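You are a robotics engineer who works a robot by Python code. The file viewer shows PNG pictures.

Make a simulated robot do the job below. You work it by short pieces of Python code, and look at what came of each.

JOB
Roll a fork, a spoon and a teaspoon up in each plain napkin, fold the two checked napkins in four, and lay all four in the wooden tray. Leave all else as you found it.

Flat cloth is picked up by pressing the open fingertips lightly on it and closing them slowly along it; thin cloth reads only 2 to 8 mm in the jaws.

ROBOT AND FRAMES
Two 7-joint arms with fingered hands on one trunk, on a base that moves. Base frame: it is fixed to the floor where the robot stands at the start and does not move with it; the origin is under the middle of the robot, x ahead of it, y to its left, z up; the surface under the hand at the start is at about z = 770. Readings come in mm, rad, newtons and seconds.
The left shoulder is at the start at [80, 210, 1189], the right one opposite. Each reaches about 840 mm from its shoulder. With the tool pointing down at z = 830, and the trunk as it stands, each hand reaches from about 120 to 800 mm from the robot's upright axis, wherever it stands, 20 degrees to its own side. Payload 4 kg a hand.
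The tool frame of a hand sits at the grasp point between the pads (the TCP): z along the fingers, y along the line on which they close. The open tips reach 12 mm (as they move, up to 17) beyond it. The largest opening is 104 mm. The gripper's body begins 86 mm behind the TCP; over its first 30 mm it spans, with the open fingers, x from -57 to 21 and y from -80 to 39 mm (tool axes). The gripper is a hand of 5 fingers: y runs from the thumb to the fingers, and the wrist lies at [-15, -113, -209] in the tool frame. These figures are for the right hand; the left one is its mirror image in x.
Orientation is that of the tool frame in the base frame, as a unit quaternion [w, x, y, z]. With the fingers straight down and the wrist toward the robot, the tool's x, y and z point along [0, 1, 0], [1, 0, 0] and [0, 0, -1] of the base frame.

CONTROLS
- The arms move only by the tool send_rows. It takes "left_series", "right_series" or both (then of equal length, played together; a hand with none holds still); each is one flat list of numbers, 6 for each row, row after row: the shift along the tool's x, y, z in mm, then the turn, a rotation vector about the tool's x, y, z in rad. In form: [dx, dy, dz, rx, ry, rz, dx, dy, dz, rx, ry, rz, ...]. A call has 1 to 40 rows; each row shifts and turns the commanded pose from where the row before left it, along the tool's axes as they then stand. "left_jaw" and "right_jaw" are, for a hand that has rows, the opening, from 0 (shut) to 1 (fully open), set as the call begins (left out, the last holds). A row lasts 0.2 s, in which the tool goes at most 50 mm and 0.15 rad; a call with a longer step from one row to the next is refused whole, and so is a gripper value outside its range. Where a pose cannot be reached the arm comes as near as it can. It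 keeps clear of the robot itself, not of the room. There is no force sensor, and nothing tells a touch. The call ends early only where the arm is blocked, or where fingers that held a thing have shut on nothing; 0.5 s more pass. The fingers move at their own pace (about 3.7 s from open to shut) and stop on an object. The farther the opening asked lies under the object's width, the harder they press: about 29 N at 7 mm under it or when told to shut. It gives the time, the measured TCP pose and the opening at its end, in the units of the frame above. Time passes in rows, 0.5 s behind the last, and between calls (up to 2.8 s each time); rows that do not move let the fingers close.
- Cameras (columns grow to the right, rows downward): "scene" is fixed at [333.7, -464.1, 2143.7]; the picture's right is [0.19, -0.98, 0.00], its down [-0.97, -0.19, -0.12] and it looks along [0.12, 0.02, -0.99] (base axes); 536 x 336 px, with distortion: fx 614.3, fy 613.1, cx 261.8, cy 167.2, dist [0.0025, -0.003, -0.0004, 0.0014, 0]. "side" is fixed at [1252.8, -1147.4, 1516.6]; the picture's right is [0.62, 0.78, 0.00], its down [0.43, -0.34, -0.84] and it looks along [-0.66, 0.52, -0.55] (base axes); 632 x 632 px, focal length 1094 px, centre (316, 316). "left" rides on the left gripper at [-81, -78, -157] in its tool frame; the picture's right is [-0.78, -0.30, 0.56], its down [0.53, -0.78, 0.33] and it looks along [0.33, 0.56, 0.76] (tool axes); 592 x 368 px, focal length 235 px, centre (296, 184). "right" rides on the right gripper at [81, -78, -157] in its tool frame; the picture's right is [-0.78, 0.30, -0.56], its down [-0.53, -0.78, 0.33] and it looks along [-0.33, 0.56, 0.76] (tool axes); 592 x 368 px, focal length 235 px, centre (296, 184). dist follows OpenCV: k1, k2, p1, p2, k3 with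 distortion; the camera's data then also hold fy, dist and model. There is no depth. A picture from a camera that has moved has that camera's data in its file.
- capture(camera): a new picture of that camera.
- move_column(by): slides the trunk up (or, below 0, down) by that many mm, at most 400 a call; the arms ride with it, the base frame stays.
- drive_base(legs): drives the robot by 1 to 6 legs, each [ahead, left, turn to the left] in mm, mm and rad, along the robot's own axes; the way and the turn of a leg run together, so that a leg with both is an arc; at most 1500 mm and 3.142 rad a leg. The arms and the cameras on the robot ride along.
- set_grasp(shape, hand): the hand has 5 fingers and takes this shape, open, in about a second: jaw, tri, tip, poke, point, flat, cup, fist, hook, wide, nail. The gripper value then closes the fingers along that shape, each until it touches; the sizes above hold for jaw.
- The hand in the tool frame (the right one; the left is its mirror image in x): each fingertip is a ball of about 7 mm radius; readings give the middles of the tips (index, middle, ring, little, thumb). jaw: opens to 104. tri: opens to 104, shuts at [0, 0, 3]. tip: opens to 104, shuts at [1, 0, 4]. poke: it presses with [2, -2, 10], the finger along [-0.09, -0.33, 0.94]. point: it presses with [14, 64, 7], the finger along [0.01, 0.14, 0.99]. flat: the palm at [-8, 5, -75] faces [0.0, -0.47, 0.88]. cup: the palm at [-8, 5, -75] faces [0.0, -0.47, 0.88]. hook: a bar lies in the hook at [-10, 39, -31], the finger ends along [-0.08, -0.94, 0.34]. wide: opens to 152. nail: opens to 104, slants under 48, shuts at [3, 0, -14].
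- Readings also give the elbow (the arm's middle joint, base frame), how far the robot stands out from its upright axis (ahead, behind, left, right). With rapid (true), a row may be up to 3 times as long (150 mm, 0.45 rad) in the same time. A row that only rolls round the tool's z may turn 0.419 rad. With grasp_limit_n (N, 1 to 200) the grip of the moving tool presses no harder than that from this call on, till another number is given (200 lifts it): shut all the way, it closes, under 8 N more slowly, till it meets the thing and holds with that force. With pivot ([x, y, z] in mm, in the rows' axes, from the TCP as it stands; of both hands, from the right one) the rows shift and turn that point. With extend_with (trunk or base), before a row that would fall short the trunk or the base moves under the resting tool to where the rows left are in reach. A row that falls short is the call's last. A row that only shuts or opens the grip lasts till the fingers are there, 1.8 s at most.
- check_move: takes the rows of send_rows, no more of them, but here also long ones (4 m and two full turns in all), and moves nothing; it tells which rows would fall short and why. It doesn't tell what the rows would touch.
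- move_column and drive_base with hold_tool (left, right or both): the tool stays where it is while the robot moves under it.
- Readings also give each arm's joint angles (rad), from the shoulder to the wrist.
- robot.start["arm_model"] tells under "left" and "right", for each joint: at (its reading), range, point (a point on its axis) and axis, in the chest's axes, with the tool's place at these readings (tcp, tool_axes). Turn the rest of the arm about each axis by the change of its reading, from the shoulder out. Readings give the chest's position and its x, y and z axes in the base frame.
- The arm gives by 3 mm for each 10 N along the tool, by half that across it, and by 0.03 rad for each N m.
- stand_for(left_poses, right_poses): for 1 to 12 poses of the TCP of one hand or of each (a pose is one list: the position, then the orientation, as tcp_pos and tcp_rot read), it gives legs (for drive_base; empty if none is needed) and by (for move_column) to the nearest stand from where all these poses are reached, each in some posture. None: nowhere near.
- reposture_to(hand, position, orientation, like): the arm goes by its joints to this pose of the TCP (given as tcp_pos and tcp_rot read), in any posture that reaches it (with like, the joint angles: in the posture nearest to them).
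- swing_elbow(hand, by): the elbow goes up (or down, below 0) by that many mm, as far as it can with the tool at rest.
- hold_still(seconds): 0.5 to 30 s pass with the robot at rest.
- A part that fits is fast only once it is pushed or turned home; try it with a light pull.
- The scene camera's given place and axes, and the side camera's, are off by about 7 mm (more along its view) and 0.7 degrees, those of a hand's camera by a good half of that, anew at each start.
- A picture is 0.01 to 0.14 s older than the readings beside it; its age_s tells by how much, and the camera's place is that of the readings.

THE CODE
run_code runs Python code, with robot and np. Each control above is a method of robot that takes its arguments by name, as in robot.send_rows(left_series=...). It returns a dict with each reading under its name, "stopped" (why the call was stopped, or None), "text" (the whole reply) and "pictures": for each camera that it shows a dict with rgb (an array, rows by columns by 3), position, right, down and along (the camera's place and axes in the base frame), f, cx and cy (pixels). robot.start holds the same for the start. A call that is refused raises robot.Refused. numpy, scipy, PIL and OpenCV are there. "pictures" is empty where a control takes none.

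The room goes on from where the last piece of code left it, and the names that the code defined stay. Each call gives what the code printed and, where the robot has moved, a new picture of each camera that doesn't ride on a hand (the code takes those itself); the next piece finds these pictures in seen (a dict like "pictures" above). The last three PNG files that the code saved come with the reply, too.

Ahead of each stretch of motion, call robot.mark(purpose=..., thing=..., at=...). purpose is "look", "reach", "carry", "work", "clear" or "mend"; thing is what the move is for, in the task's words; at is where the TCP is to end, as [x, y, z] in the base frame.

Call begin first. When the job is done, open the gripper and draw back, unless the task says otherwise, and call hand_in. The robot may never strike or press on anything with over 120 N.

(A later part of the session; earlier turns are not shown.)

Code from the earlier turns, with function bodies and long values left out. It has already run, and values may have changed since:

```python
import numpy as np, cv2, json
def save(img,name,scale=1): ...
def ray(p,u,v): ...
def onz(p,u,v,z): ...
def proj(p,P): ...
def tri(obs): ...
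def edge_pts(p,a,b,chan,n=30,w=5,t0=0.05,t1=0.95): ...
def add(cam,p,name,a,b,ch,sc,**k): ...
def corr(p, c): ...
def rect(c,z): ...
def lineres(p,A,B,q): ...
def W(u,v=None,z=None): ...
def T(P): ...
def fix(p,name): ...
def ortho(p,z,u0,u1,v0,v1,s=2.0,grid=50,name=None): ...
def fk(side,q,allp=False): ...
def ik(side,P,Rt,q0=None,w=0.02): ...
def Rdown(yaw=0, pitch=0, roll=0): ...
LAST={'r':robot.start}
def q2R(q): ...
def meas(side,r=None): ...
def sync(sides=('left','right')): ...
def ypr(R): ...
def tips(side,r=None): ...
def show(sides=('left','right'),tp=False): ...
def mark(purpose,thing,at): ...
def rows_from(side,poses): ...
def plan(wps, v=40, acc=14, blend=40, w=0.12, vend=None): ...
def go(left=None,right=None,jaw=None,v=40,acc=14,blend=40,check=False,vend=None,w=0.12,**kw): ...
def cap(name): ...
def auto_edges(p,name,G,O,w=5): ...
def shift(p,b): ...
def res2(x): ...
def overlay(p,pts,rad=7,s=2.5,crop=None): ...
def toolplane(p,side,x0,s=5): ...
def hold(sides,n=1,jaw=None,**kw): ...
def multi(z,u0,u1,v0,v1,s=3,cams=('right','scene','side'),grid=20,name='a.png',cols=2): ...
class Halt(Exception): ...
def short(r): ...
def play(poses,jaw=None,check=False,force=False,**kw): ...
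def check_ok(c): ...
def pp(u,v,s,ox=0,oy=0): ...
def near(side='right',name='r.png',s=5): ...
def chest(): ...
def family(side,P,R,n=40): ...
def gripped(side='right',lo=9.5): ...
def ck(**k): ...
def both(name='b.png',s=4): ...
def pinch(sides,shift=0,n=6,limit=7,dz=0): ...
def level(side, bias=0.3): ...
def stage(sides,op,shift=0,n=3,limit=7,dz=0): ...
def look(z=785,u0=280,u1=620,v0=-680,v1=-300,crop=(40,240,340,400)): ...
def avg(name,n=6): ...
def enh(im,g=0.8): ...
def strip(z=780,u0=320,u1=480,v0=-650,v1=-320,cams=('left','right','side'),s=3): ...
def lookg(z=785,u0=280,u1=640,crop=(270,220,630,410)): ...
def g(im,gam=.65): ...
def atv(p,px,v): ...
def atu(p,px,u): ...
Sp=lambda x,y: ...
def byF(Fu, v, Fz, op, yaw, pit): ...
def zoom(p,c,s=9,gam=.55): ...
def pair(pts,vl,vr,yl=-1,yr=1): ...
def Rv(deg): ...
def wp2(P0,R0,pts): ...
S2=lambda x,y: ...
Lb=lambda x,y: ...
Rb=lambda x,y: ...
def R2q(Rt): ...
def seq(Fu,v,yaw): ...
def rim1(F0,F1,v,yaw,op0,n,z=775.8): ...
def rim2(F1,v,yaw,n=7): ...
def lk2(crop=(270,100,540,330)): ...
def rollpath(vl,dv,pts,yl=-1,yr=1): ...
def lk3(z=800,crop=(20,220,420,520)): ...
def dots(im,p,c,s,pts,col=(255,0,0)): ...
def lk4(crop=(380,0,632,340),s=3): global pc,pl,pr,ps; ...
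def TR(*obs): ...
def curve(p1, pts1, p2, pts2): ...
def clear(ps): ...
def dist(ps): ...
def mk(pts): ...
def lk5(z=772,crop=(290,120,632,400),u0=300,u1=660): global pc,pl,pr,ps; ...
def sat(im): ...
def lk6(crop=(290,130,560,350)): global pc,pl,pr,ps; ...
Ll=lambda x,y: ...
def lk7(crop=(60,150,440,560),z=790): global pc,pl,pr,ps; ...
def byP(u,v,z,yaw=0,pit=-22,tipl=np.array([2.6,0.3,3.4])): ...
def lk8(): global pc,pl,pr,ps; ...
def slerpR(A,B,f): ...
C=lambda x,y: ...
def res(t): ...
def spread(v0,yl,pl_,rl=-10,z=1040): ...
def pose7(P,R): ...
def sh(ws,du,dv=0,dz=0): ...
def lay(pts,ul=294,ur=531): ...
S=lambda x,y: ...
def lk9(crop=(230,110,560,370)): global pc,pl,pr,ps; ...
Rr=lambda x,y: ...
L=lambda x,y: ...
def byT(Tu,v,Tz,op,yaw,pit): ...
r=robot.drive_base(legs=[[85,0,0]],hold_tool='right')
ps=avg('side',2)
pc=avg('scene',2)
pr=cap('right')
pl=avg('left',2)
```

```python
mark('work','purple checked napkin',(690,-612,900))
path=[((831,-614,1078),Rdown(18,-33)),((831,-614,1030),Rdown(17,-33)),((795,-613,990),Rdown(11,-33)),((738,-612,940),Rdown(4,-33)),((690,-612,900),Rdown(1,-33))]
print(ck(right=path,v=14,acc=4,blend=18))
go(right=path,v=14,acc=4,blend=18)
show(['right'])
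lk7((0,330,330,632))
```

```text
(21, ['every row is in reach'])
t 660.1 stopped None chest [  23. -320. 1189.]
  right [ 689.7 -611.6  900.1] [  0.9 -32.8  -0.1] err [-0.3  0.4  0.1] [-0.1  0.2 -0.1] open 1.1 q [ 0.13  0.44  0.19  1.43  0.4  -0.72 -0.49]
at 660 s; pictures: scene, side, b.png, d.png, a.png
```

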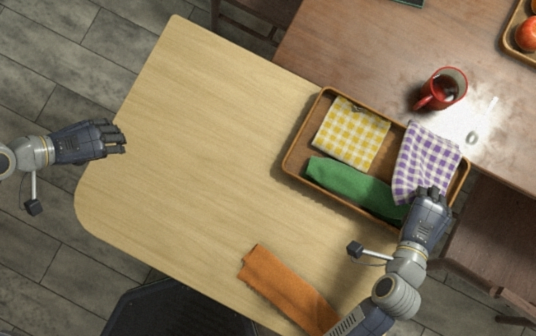

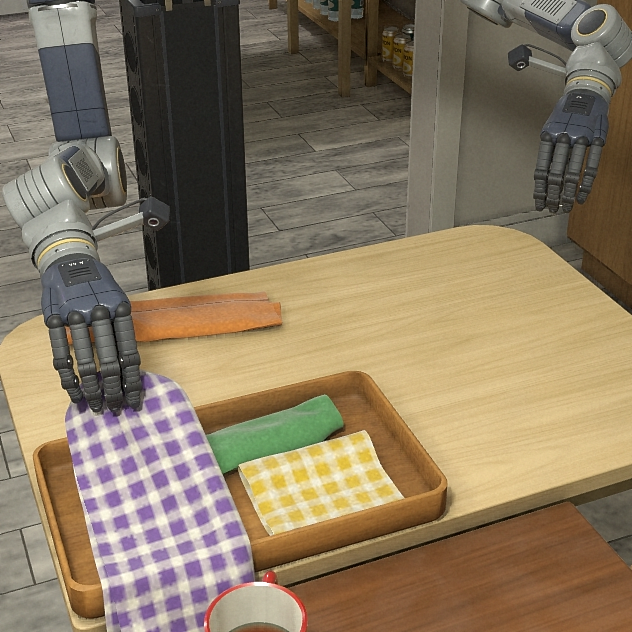

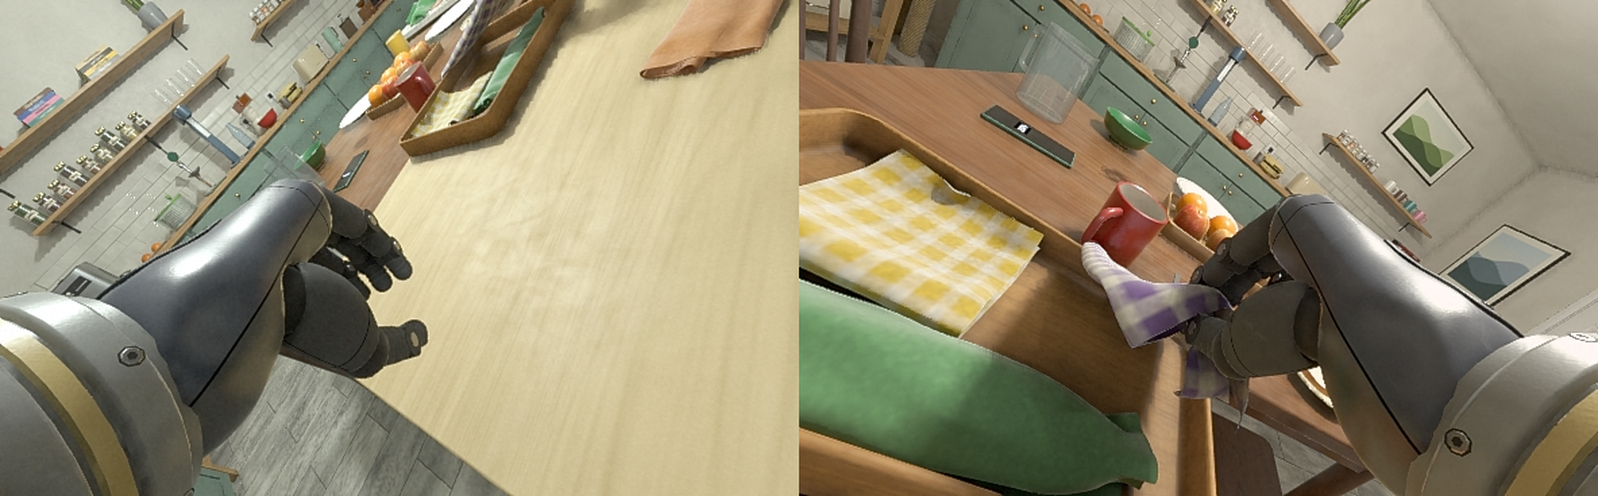

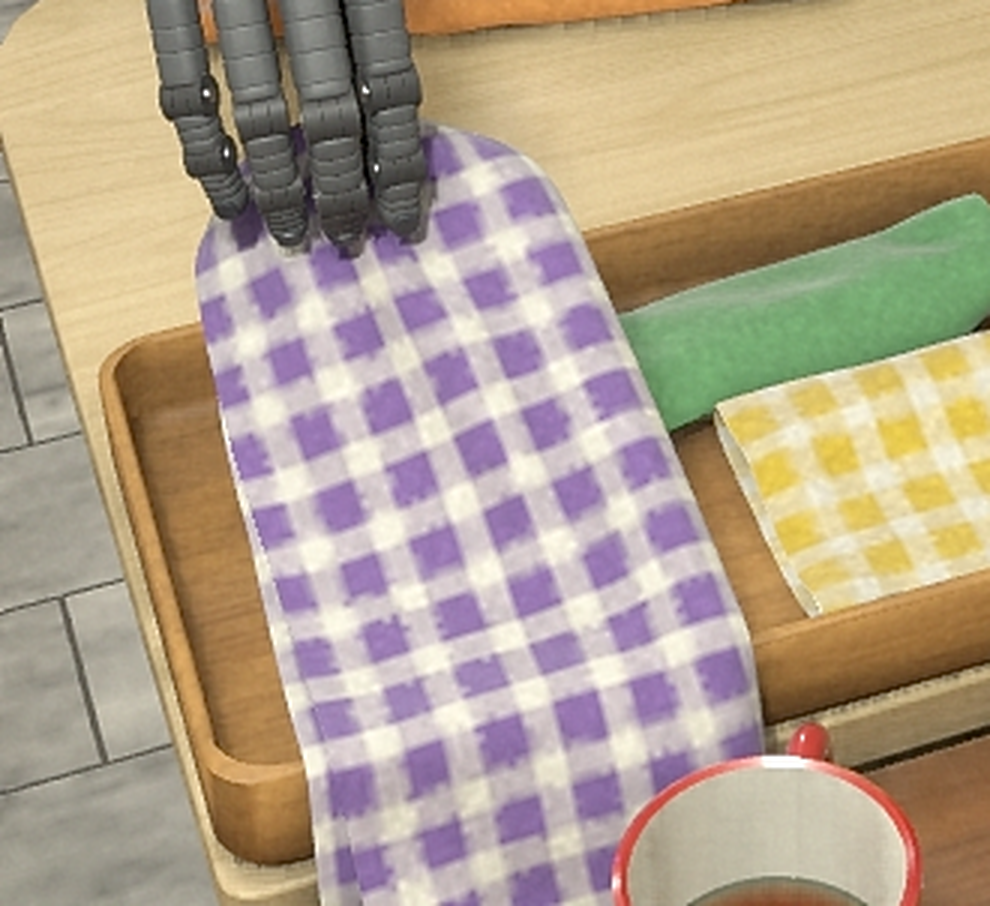

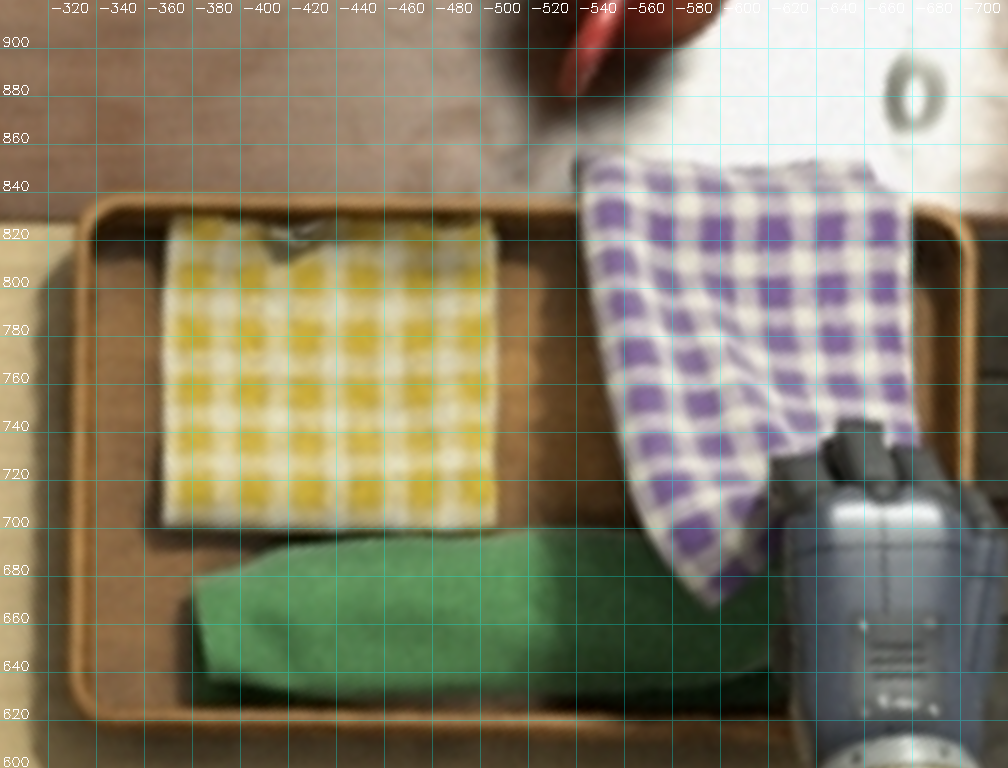

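```python
mark('work','purple checked napkin',(640,-611,868))
path=[((660,-611,878),Rdown(0,-33)),((640,-611,868),Rdown(0,-33))]
print(ck(right=path,v=12,acc=4,blend=18))
go(right=path,v=12,acc=4,blend=18)
show(['right'])
lk7((0,330,330,632))
```

```text
(7, ['every row is in reach'])
t 662.2 stopped None chest [  23. -320. 1189.]
  right [ 639.5 -610.9  868.7] [ -0.2 -33.1   0. ] err [-0.5  0.1  0.7] [-0.2 -0.1  0. ] open 1.1 q [ 0.14  0.25  0.19  1.56  0.46 -0.66 -0.52]
at 663 s; pictures: scene, side, b.png, d.png, a.png
```

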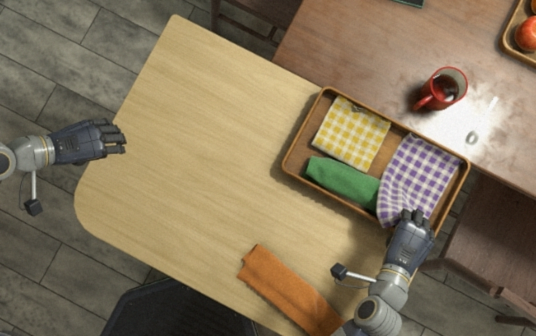

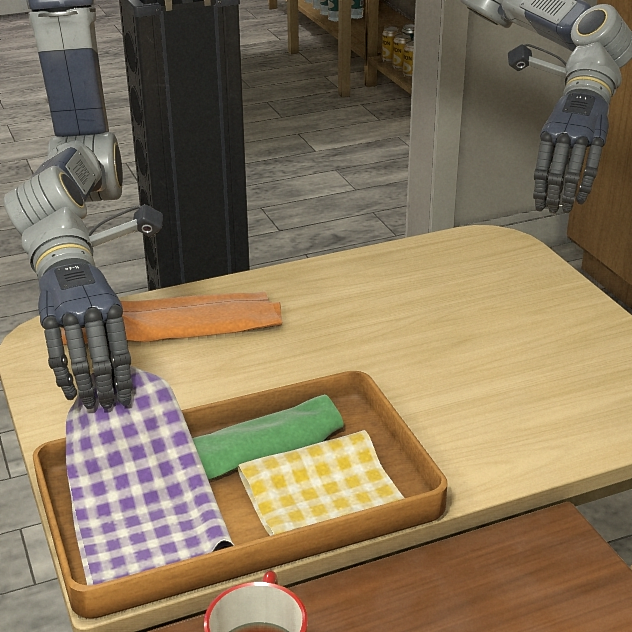

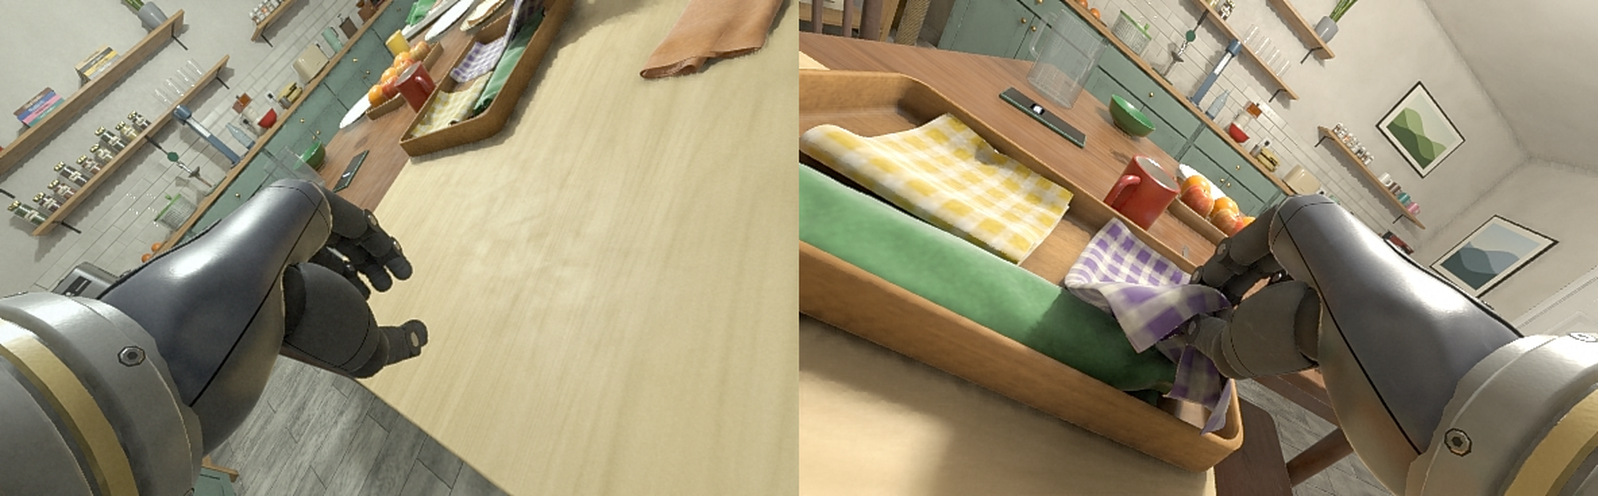

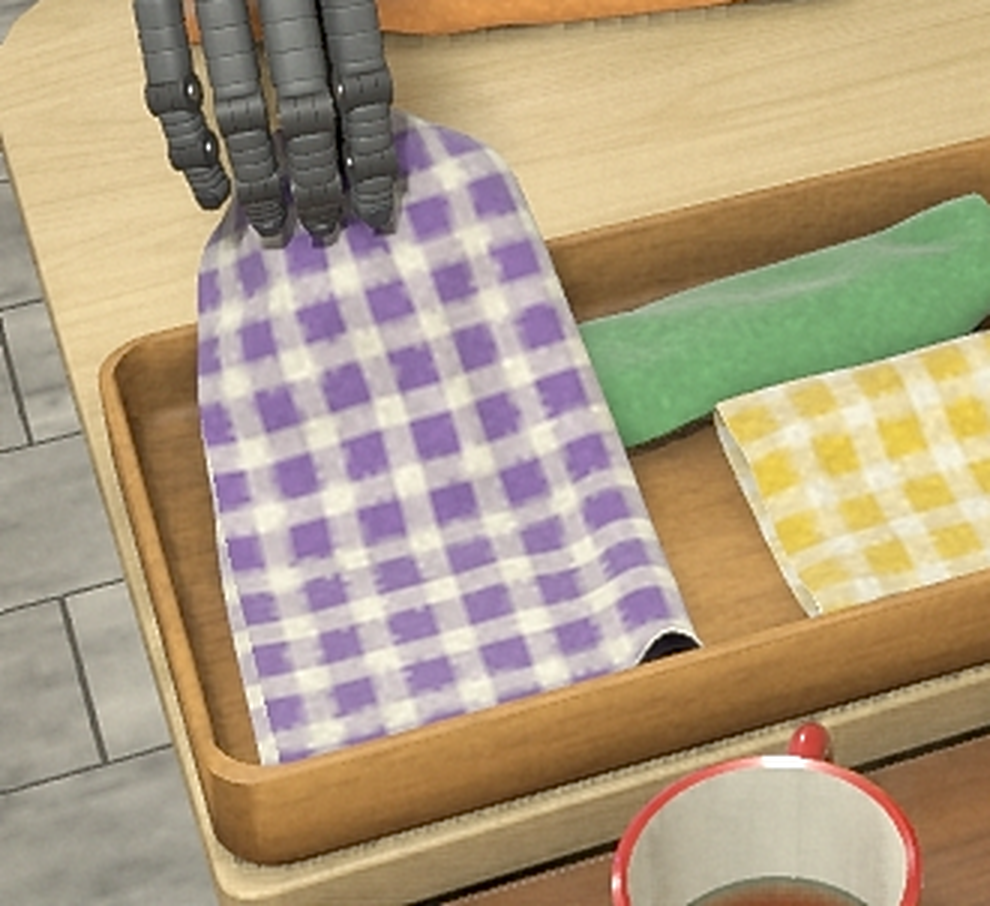

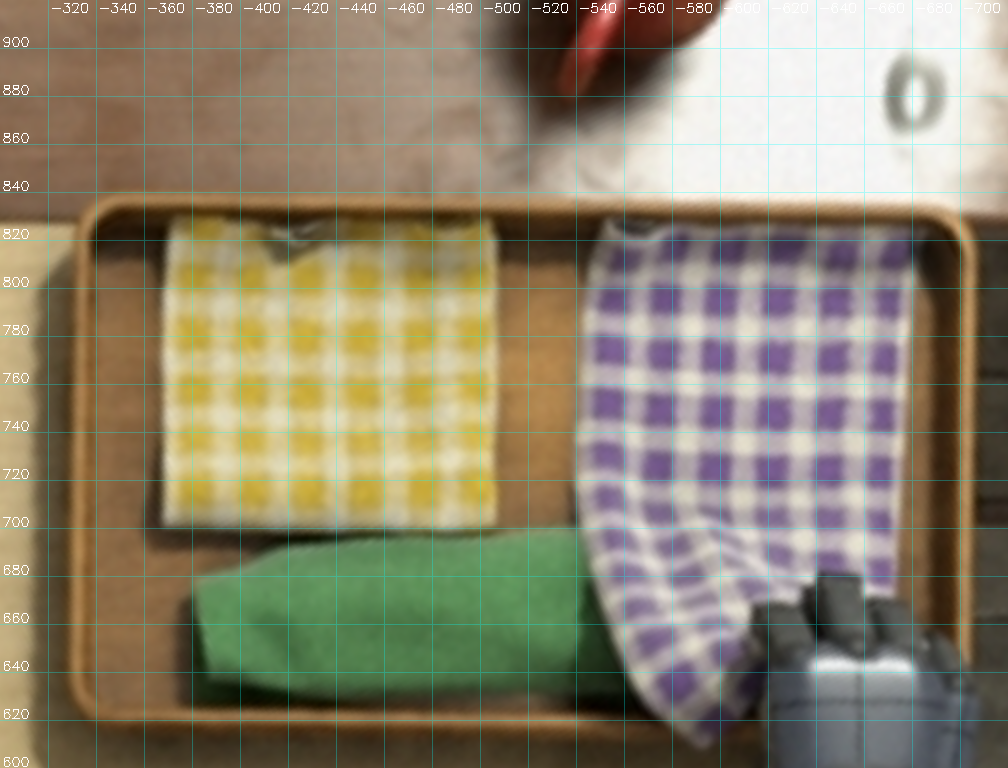

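```python
pr=avg('right',3)
save(zoom(pr,(170,140,330,260),7,.7),'b.png')
pl=avg('left',3)
save(zoom(pl,(310,0,410,80),9,.7),'a.png')
print(TR((pr,(231.7,161.5)),(ps,(231.7,543.3))))
```

```text
(array([ 819. , -551.6,  805.3]), [0.3, 0.3])
at 663 s; pictures: b.png, a.png
```

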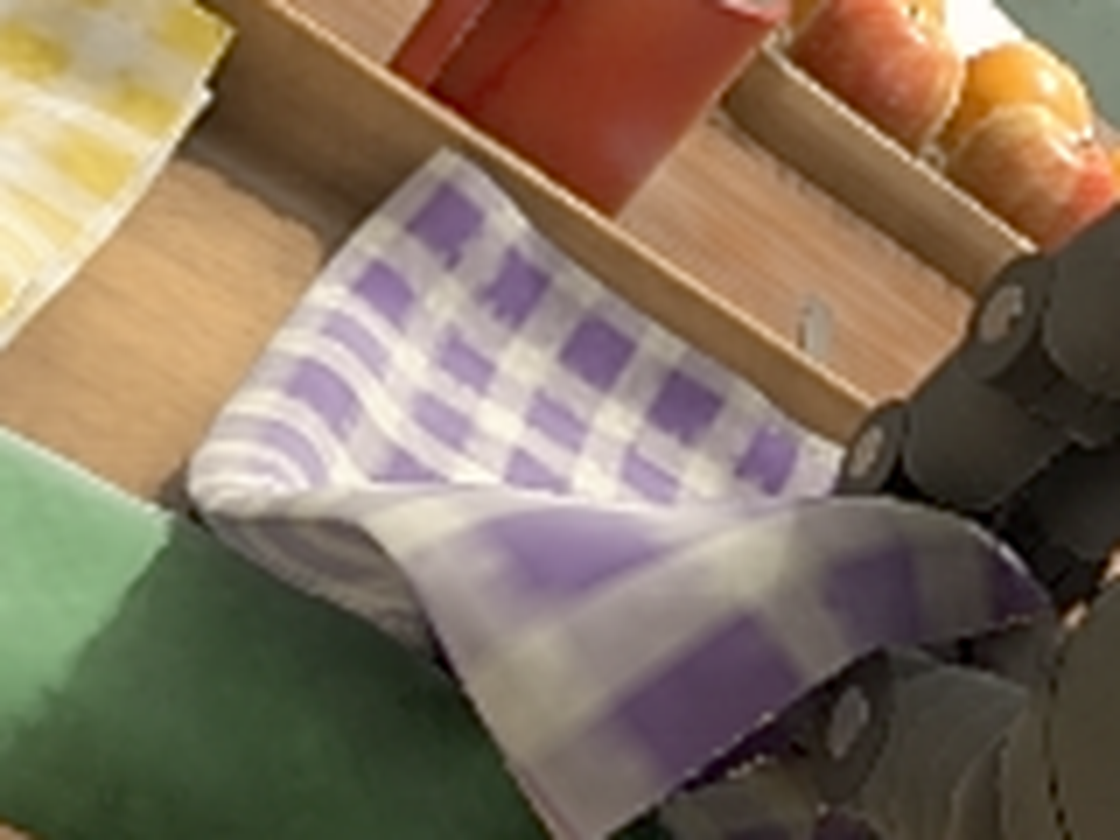

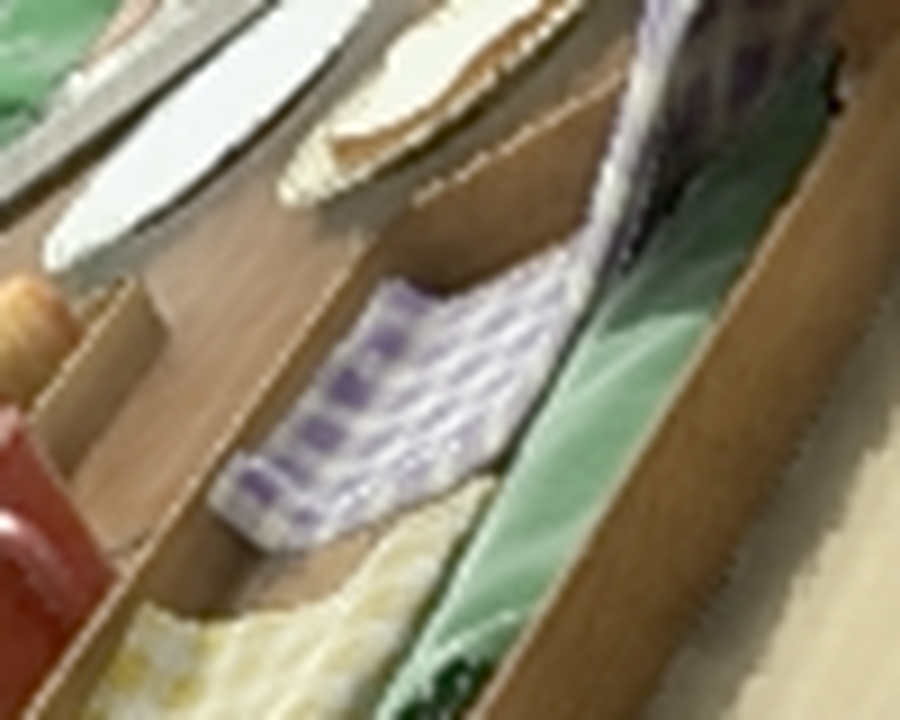

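```python
mark('work','purple checked napkin',(632,-611,890))
go(right=[((632,-611,890),Rdown(0,-33))],v=8,acc=4)
show(['right'])
lk7((0,330,330,632))
save(np.hstack([zoom(pr,(170,150,330,270),6,.7),zoom(pl,(310,0,410,80),9,.7)]),'b.png')
```

```text
t 663.8 stopped None chest [  23. -320. 1189.]
  right [ 631.6 -610.7  890.3] [ -0.2 -33.1   0. ] err [-0.4  0.3  0.3] [-0.2 -0.1  0. ] open 1.1 q [ 0.14  0.25  0.2   1.64  0.43 -0.73 -0.48]
at 664 s; pictures: scene, side, d.png, a.png, b.png
```

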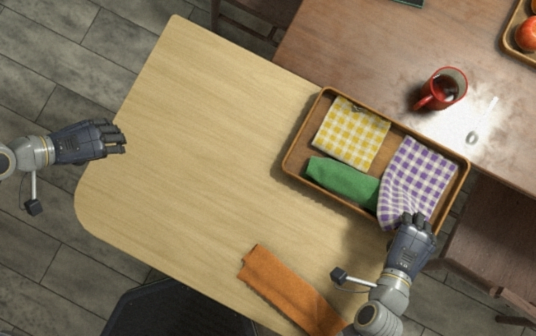

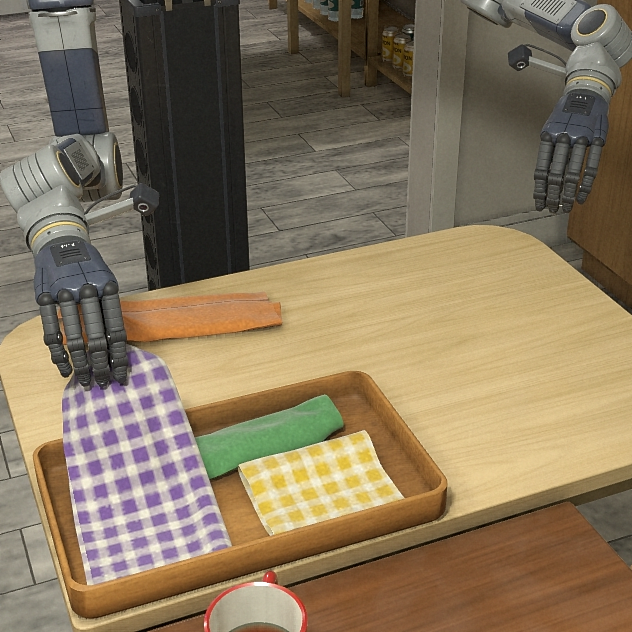

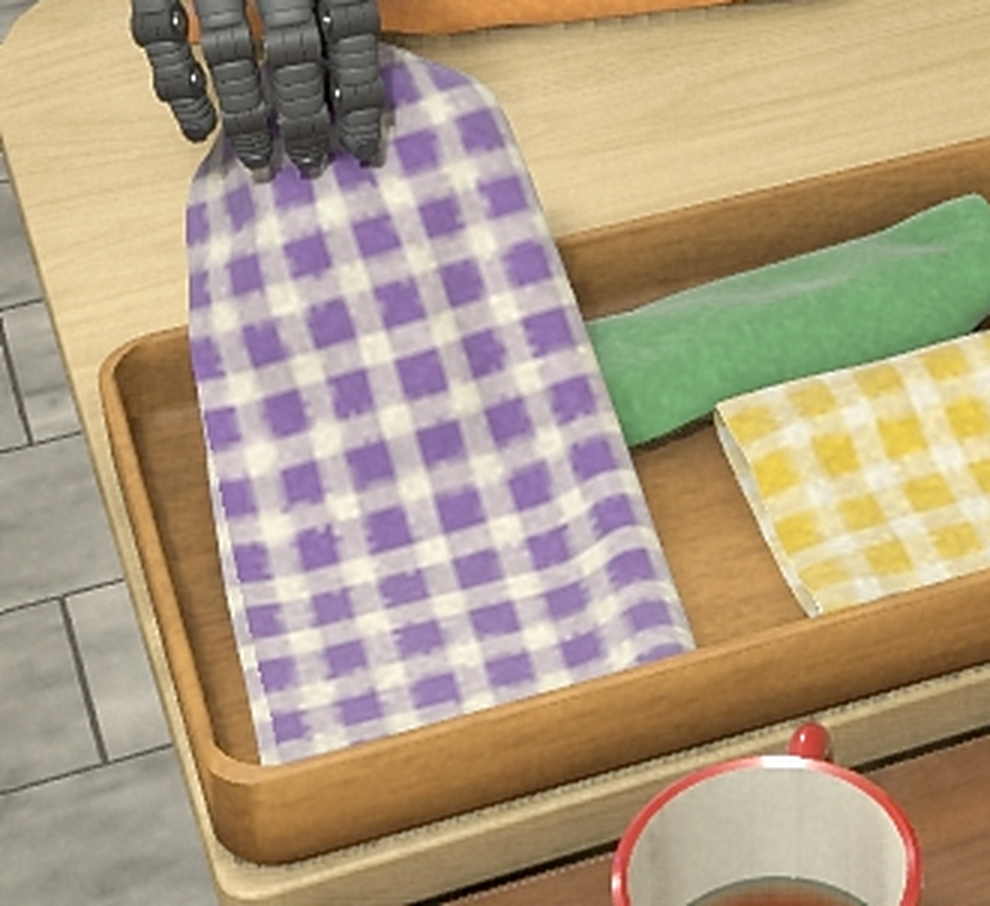

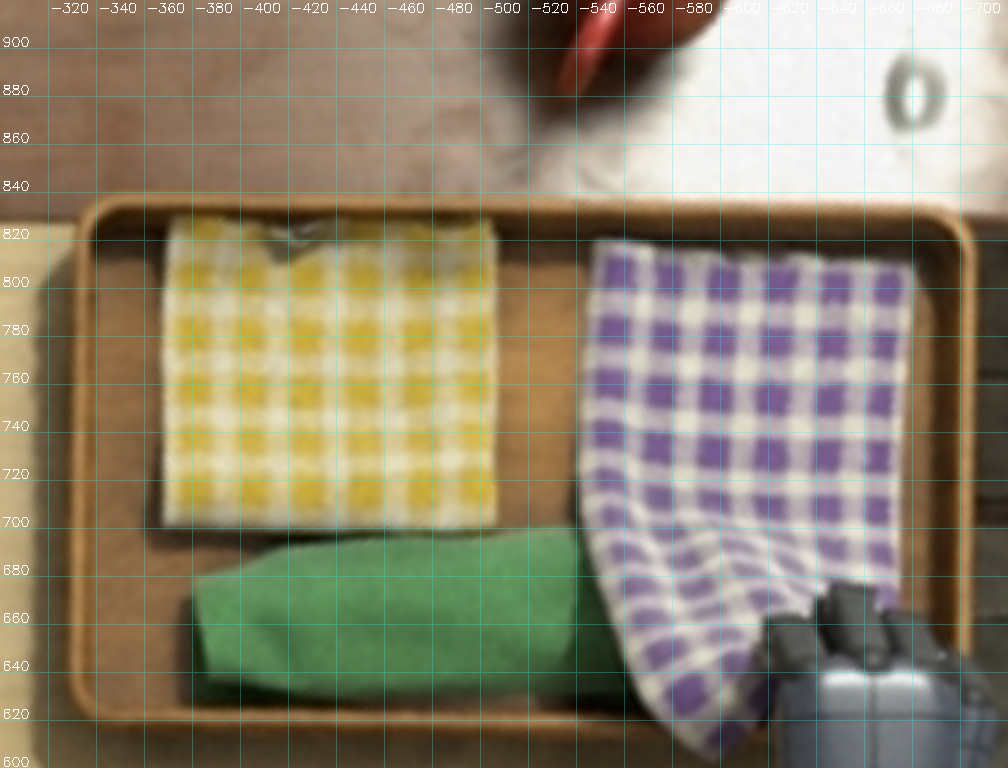

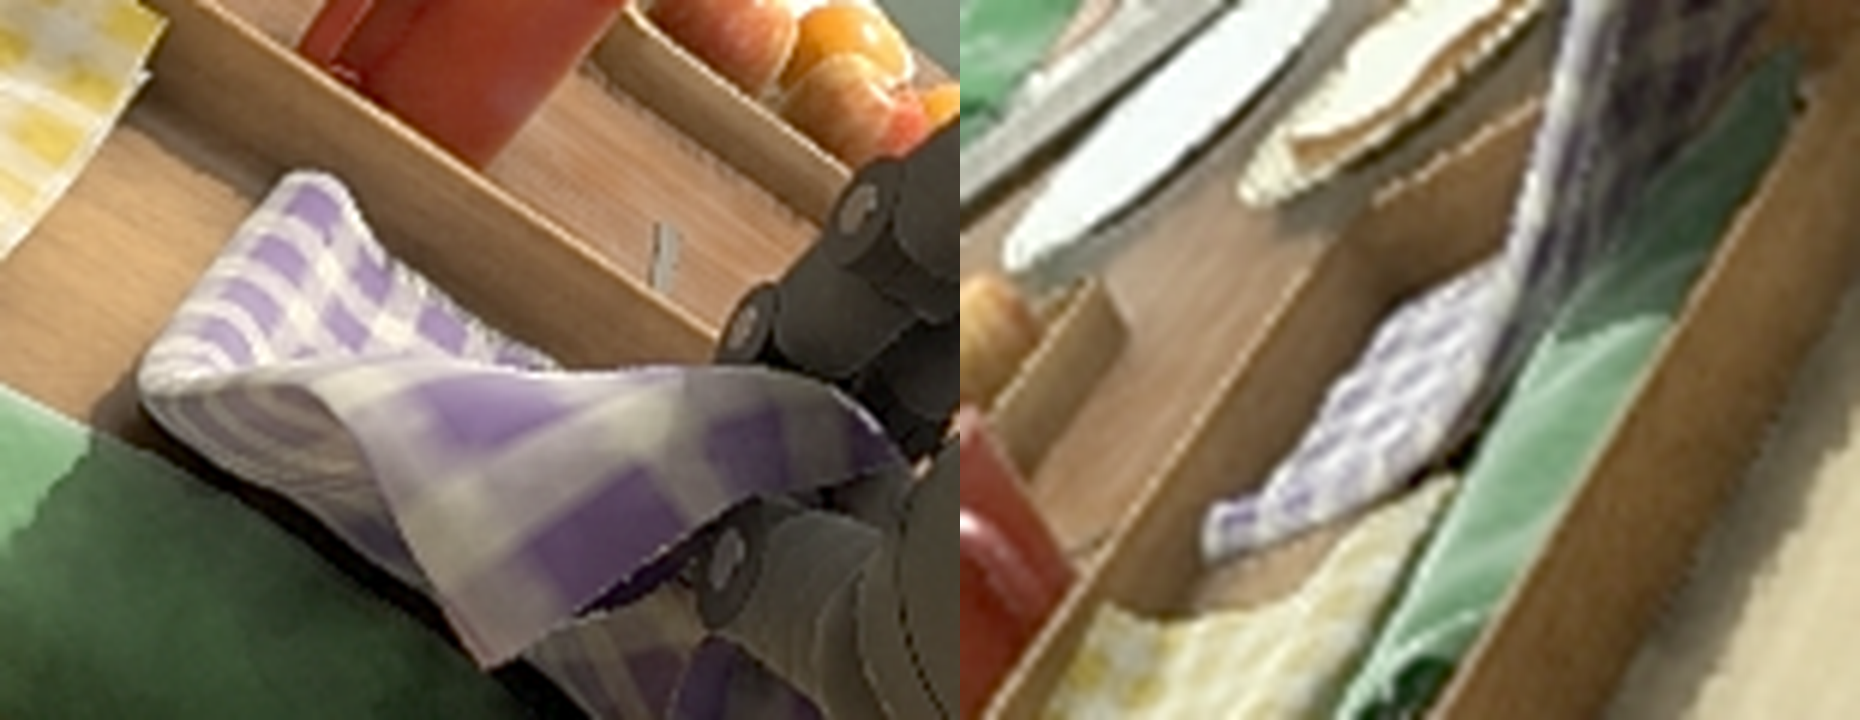

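```python
mark('work','purple checked napkin',(748,-615,826))
path=[((672,-612,882),Rdown(-1,-27)),((704,-613,865),Rdown(-2,-21)),((728,-614,846),Rdown(-3,-16)),((748,-615,826),Rdown(-3,-12))]
print(ck(right=path,v=12,acc=4,blend=18,w=0.06))
go(right=path,v=12,acc=4,blend=18,w=0.06)
show(['right'],True)
lk7((0,380,330,632))
save(np.hstack([zoom(pr,(120,130,340,330),4,.65),zoom(pl,(310,0,410,80),10,.7)]),'b.png')
save(zoom(ps,(30,420,280,620),5,.85),'d.png')
```

```text
(14, ['every row is in reach'])
t 667.1 stopped None chest [  23. -320. 1189.]
  right [ 747.9 -615.1  826.8] [ -3.1 -12.3   0. ] err [-0.1 -0.1  0.8] [-0.1 -0.3  0. ] open 1.1 q [ 0.12  0.79  0.18  0.86  0.08 -0.81 -0.26]
    tool tips [[5.6, 6.8, 4.1], [-10.7, 5.3, 3.3], [-27.3, -0.3, 0.1], [-43.3, 2.1, -11.7], [1.1, -5.8, 2.4]]
    tips [[755.7, -609.9, 824.2], [753.2, -626.1, 824.7], [746.2, -642.4, 826.6], [745.1, -658.3, 838.7], [742.8, -613.7, 823.2]]
at 667 s; pictures: scene, side, a.png, b.png, d.png
```

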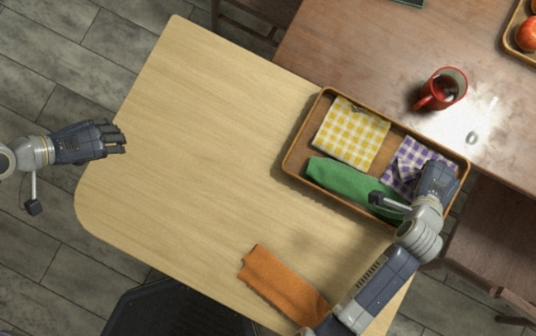

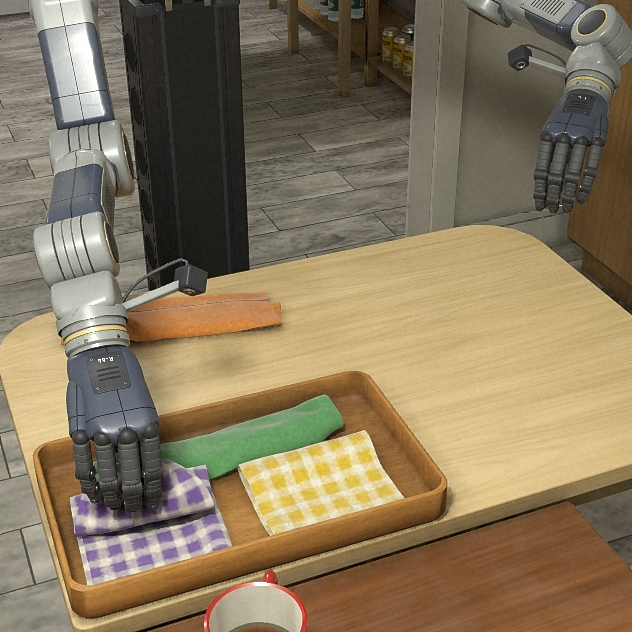

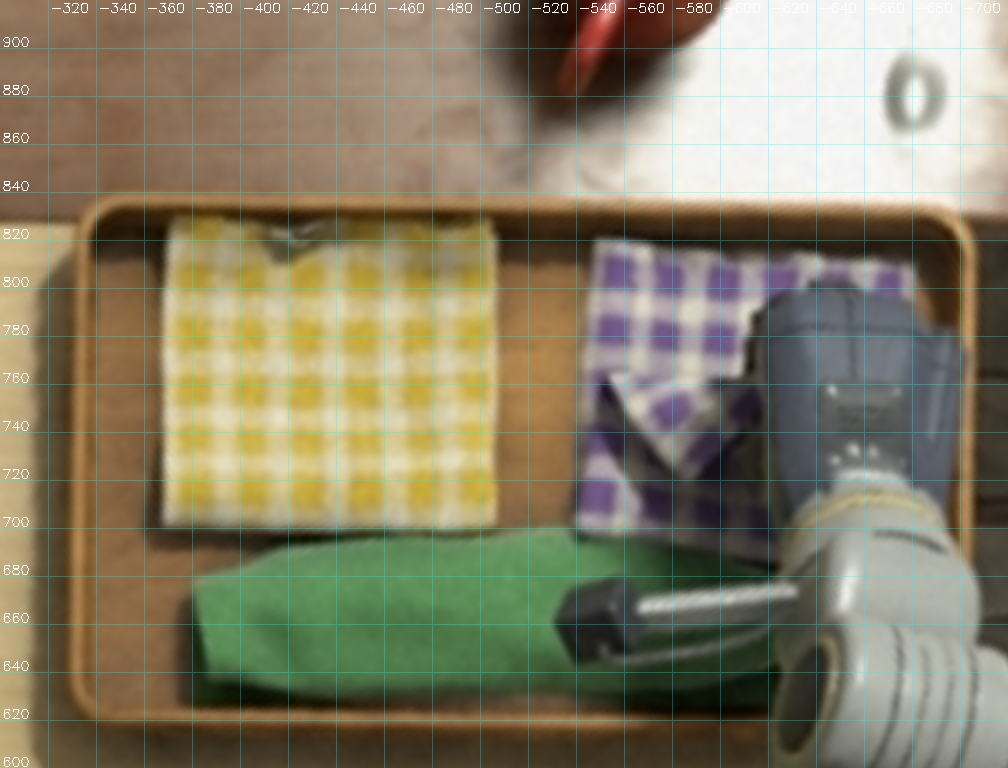

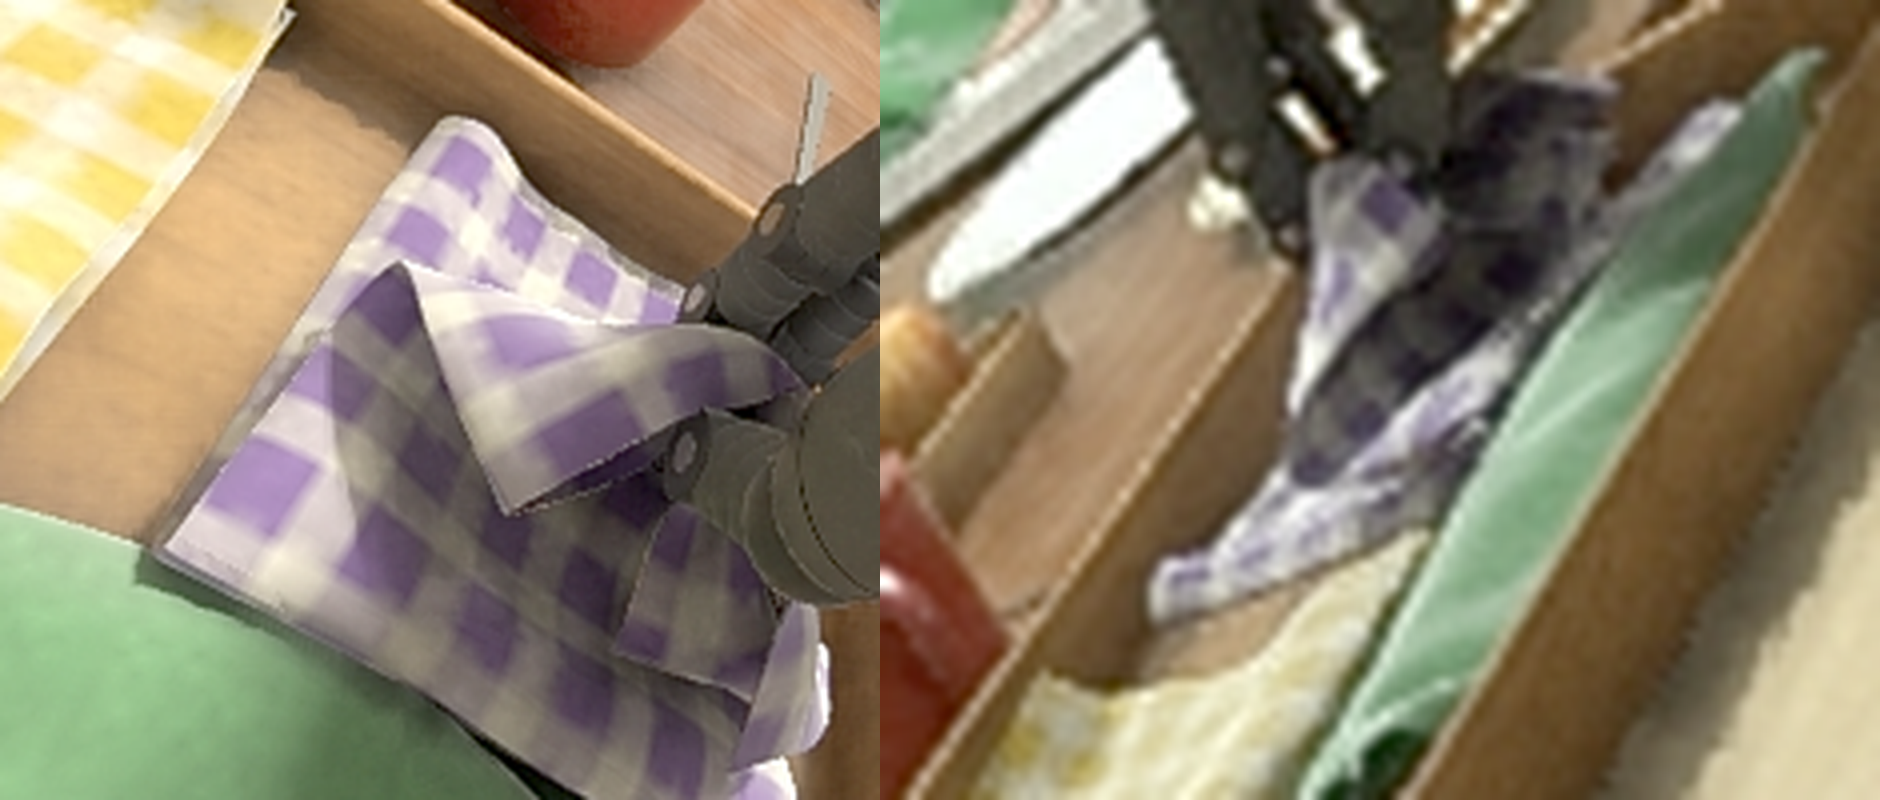

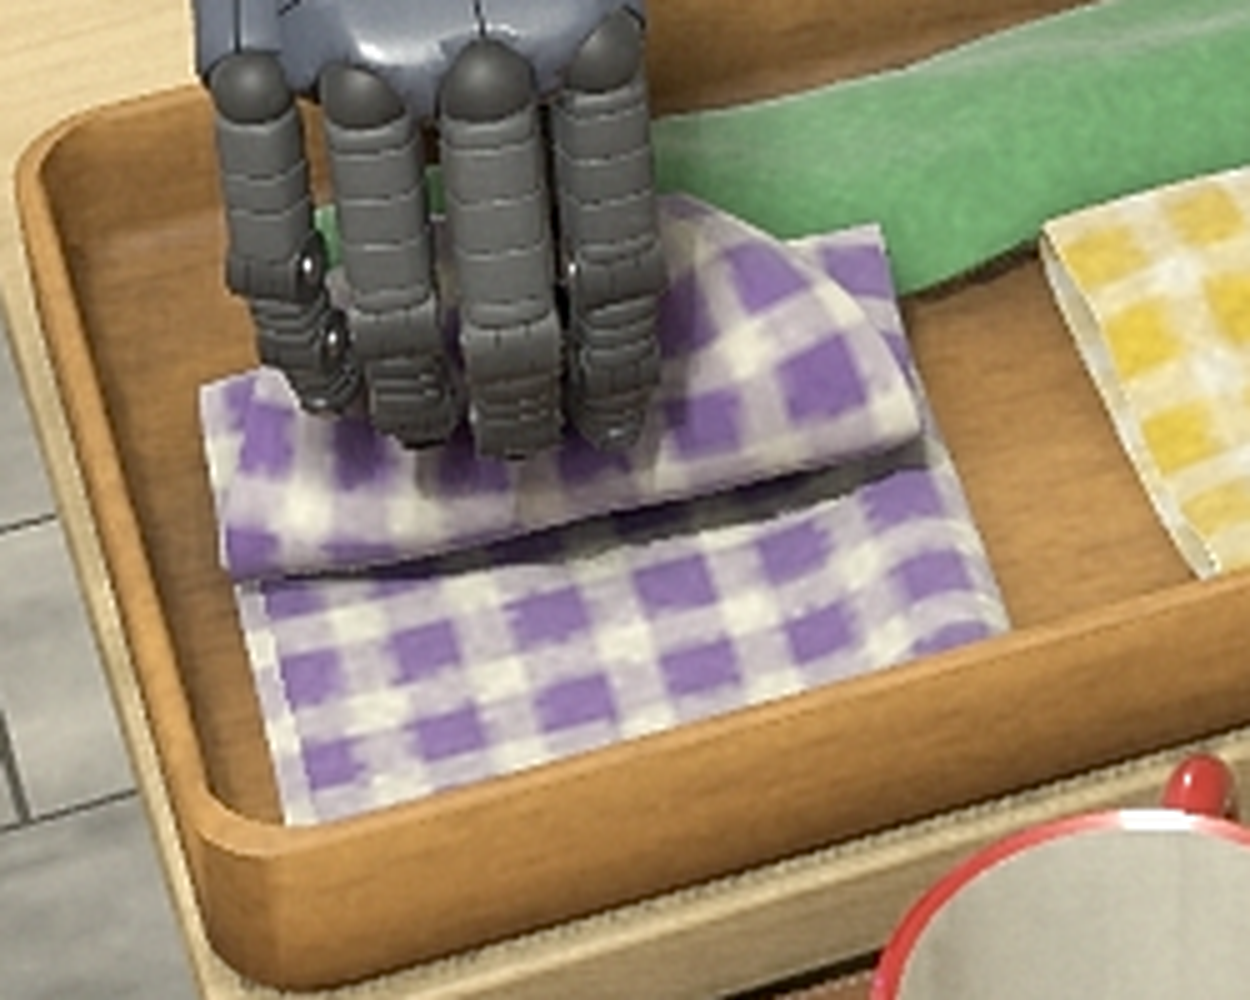

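```python
mark('work','purple checked napkin',(782,-618,812))
path=[((766,-617,821),Rdown(-3.5,-12)),((782,-618,812),Rdown(-4,-12))]
print(ck(right=path,v=9,acc=4,blend=18,w=0.06))
go(right=path,v=9,acc=4,blend=18,w=0.06)
show(['right'],True)
def lk10():
    lk7((0,380,330,632))
    save(np.hstack([zoom(pr,(120,150,340,350),4,.65),zoom(pl,(310,0,410,80),10,.7)]),'b.png')
    save(zoom(ps,(30,420,280,620),5,.85),'d.png')
lk10()
```

```text
(6, ['every row is in reach'])
t 669.0 stopped None chest [  23. -320. 1189.]
  right [ 781.8 -617.7  812.3] [ -4. -12.   0.] err [-0.2  0.3  0.3] [0. 0. 0.] open 1.1 q [ 0.13  0.94  0.17  0.57  0.04 -0.66 -0.24]
    tool tips [[5.6, 6.8, 4.1], [-10.7, 5.3, 3.3], [-27.3, -0.3, 0.1], [-43.3, 2.1, -11.7], [1.1, -5.8, 2.4]]
    tips [[789.7, -612.6, 809.7], [786.9, -628.8, 810.2], [779.6, -644.9, 812.1], [778.4, -660.8, 824.2], [776.7, -616.2, 808.7]]
at 669 s; pictures: scene, side, a.png, b.png, d.png
```

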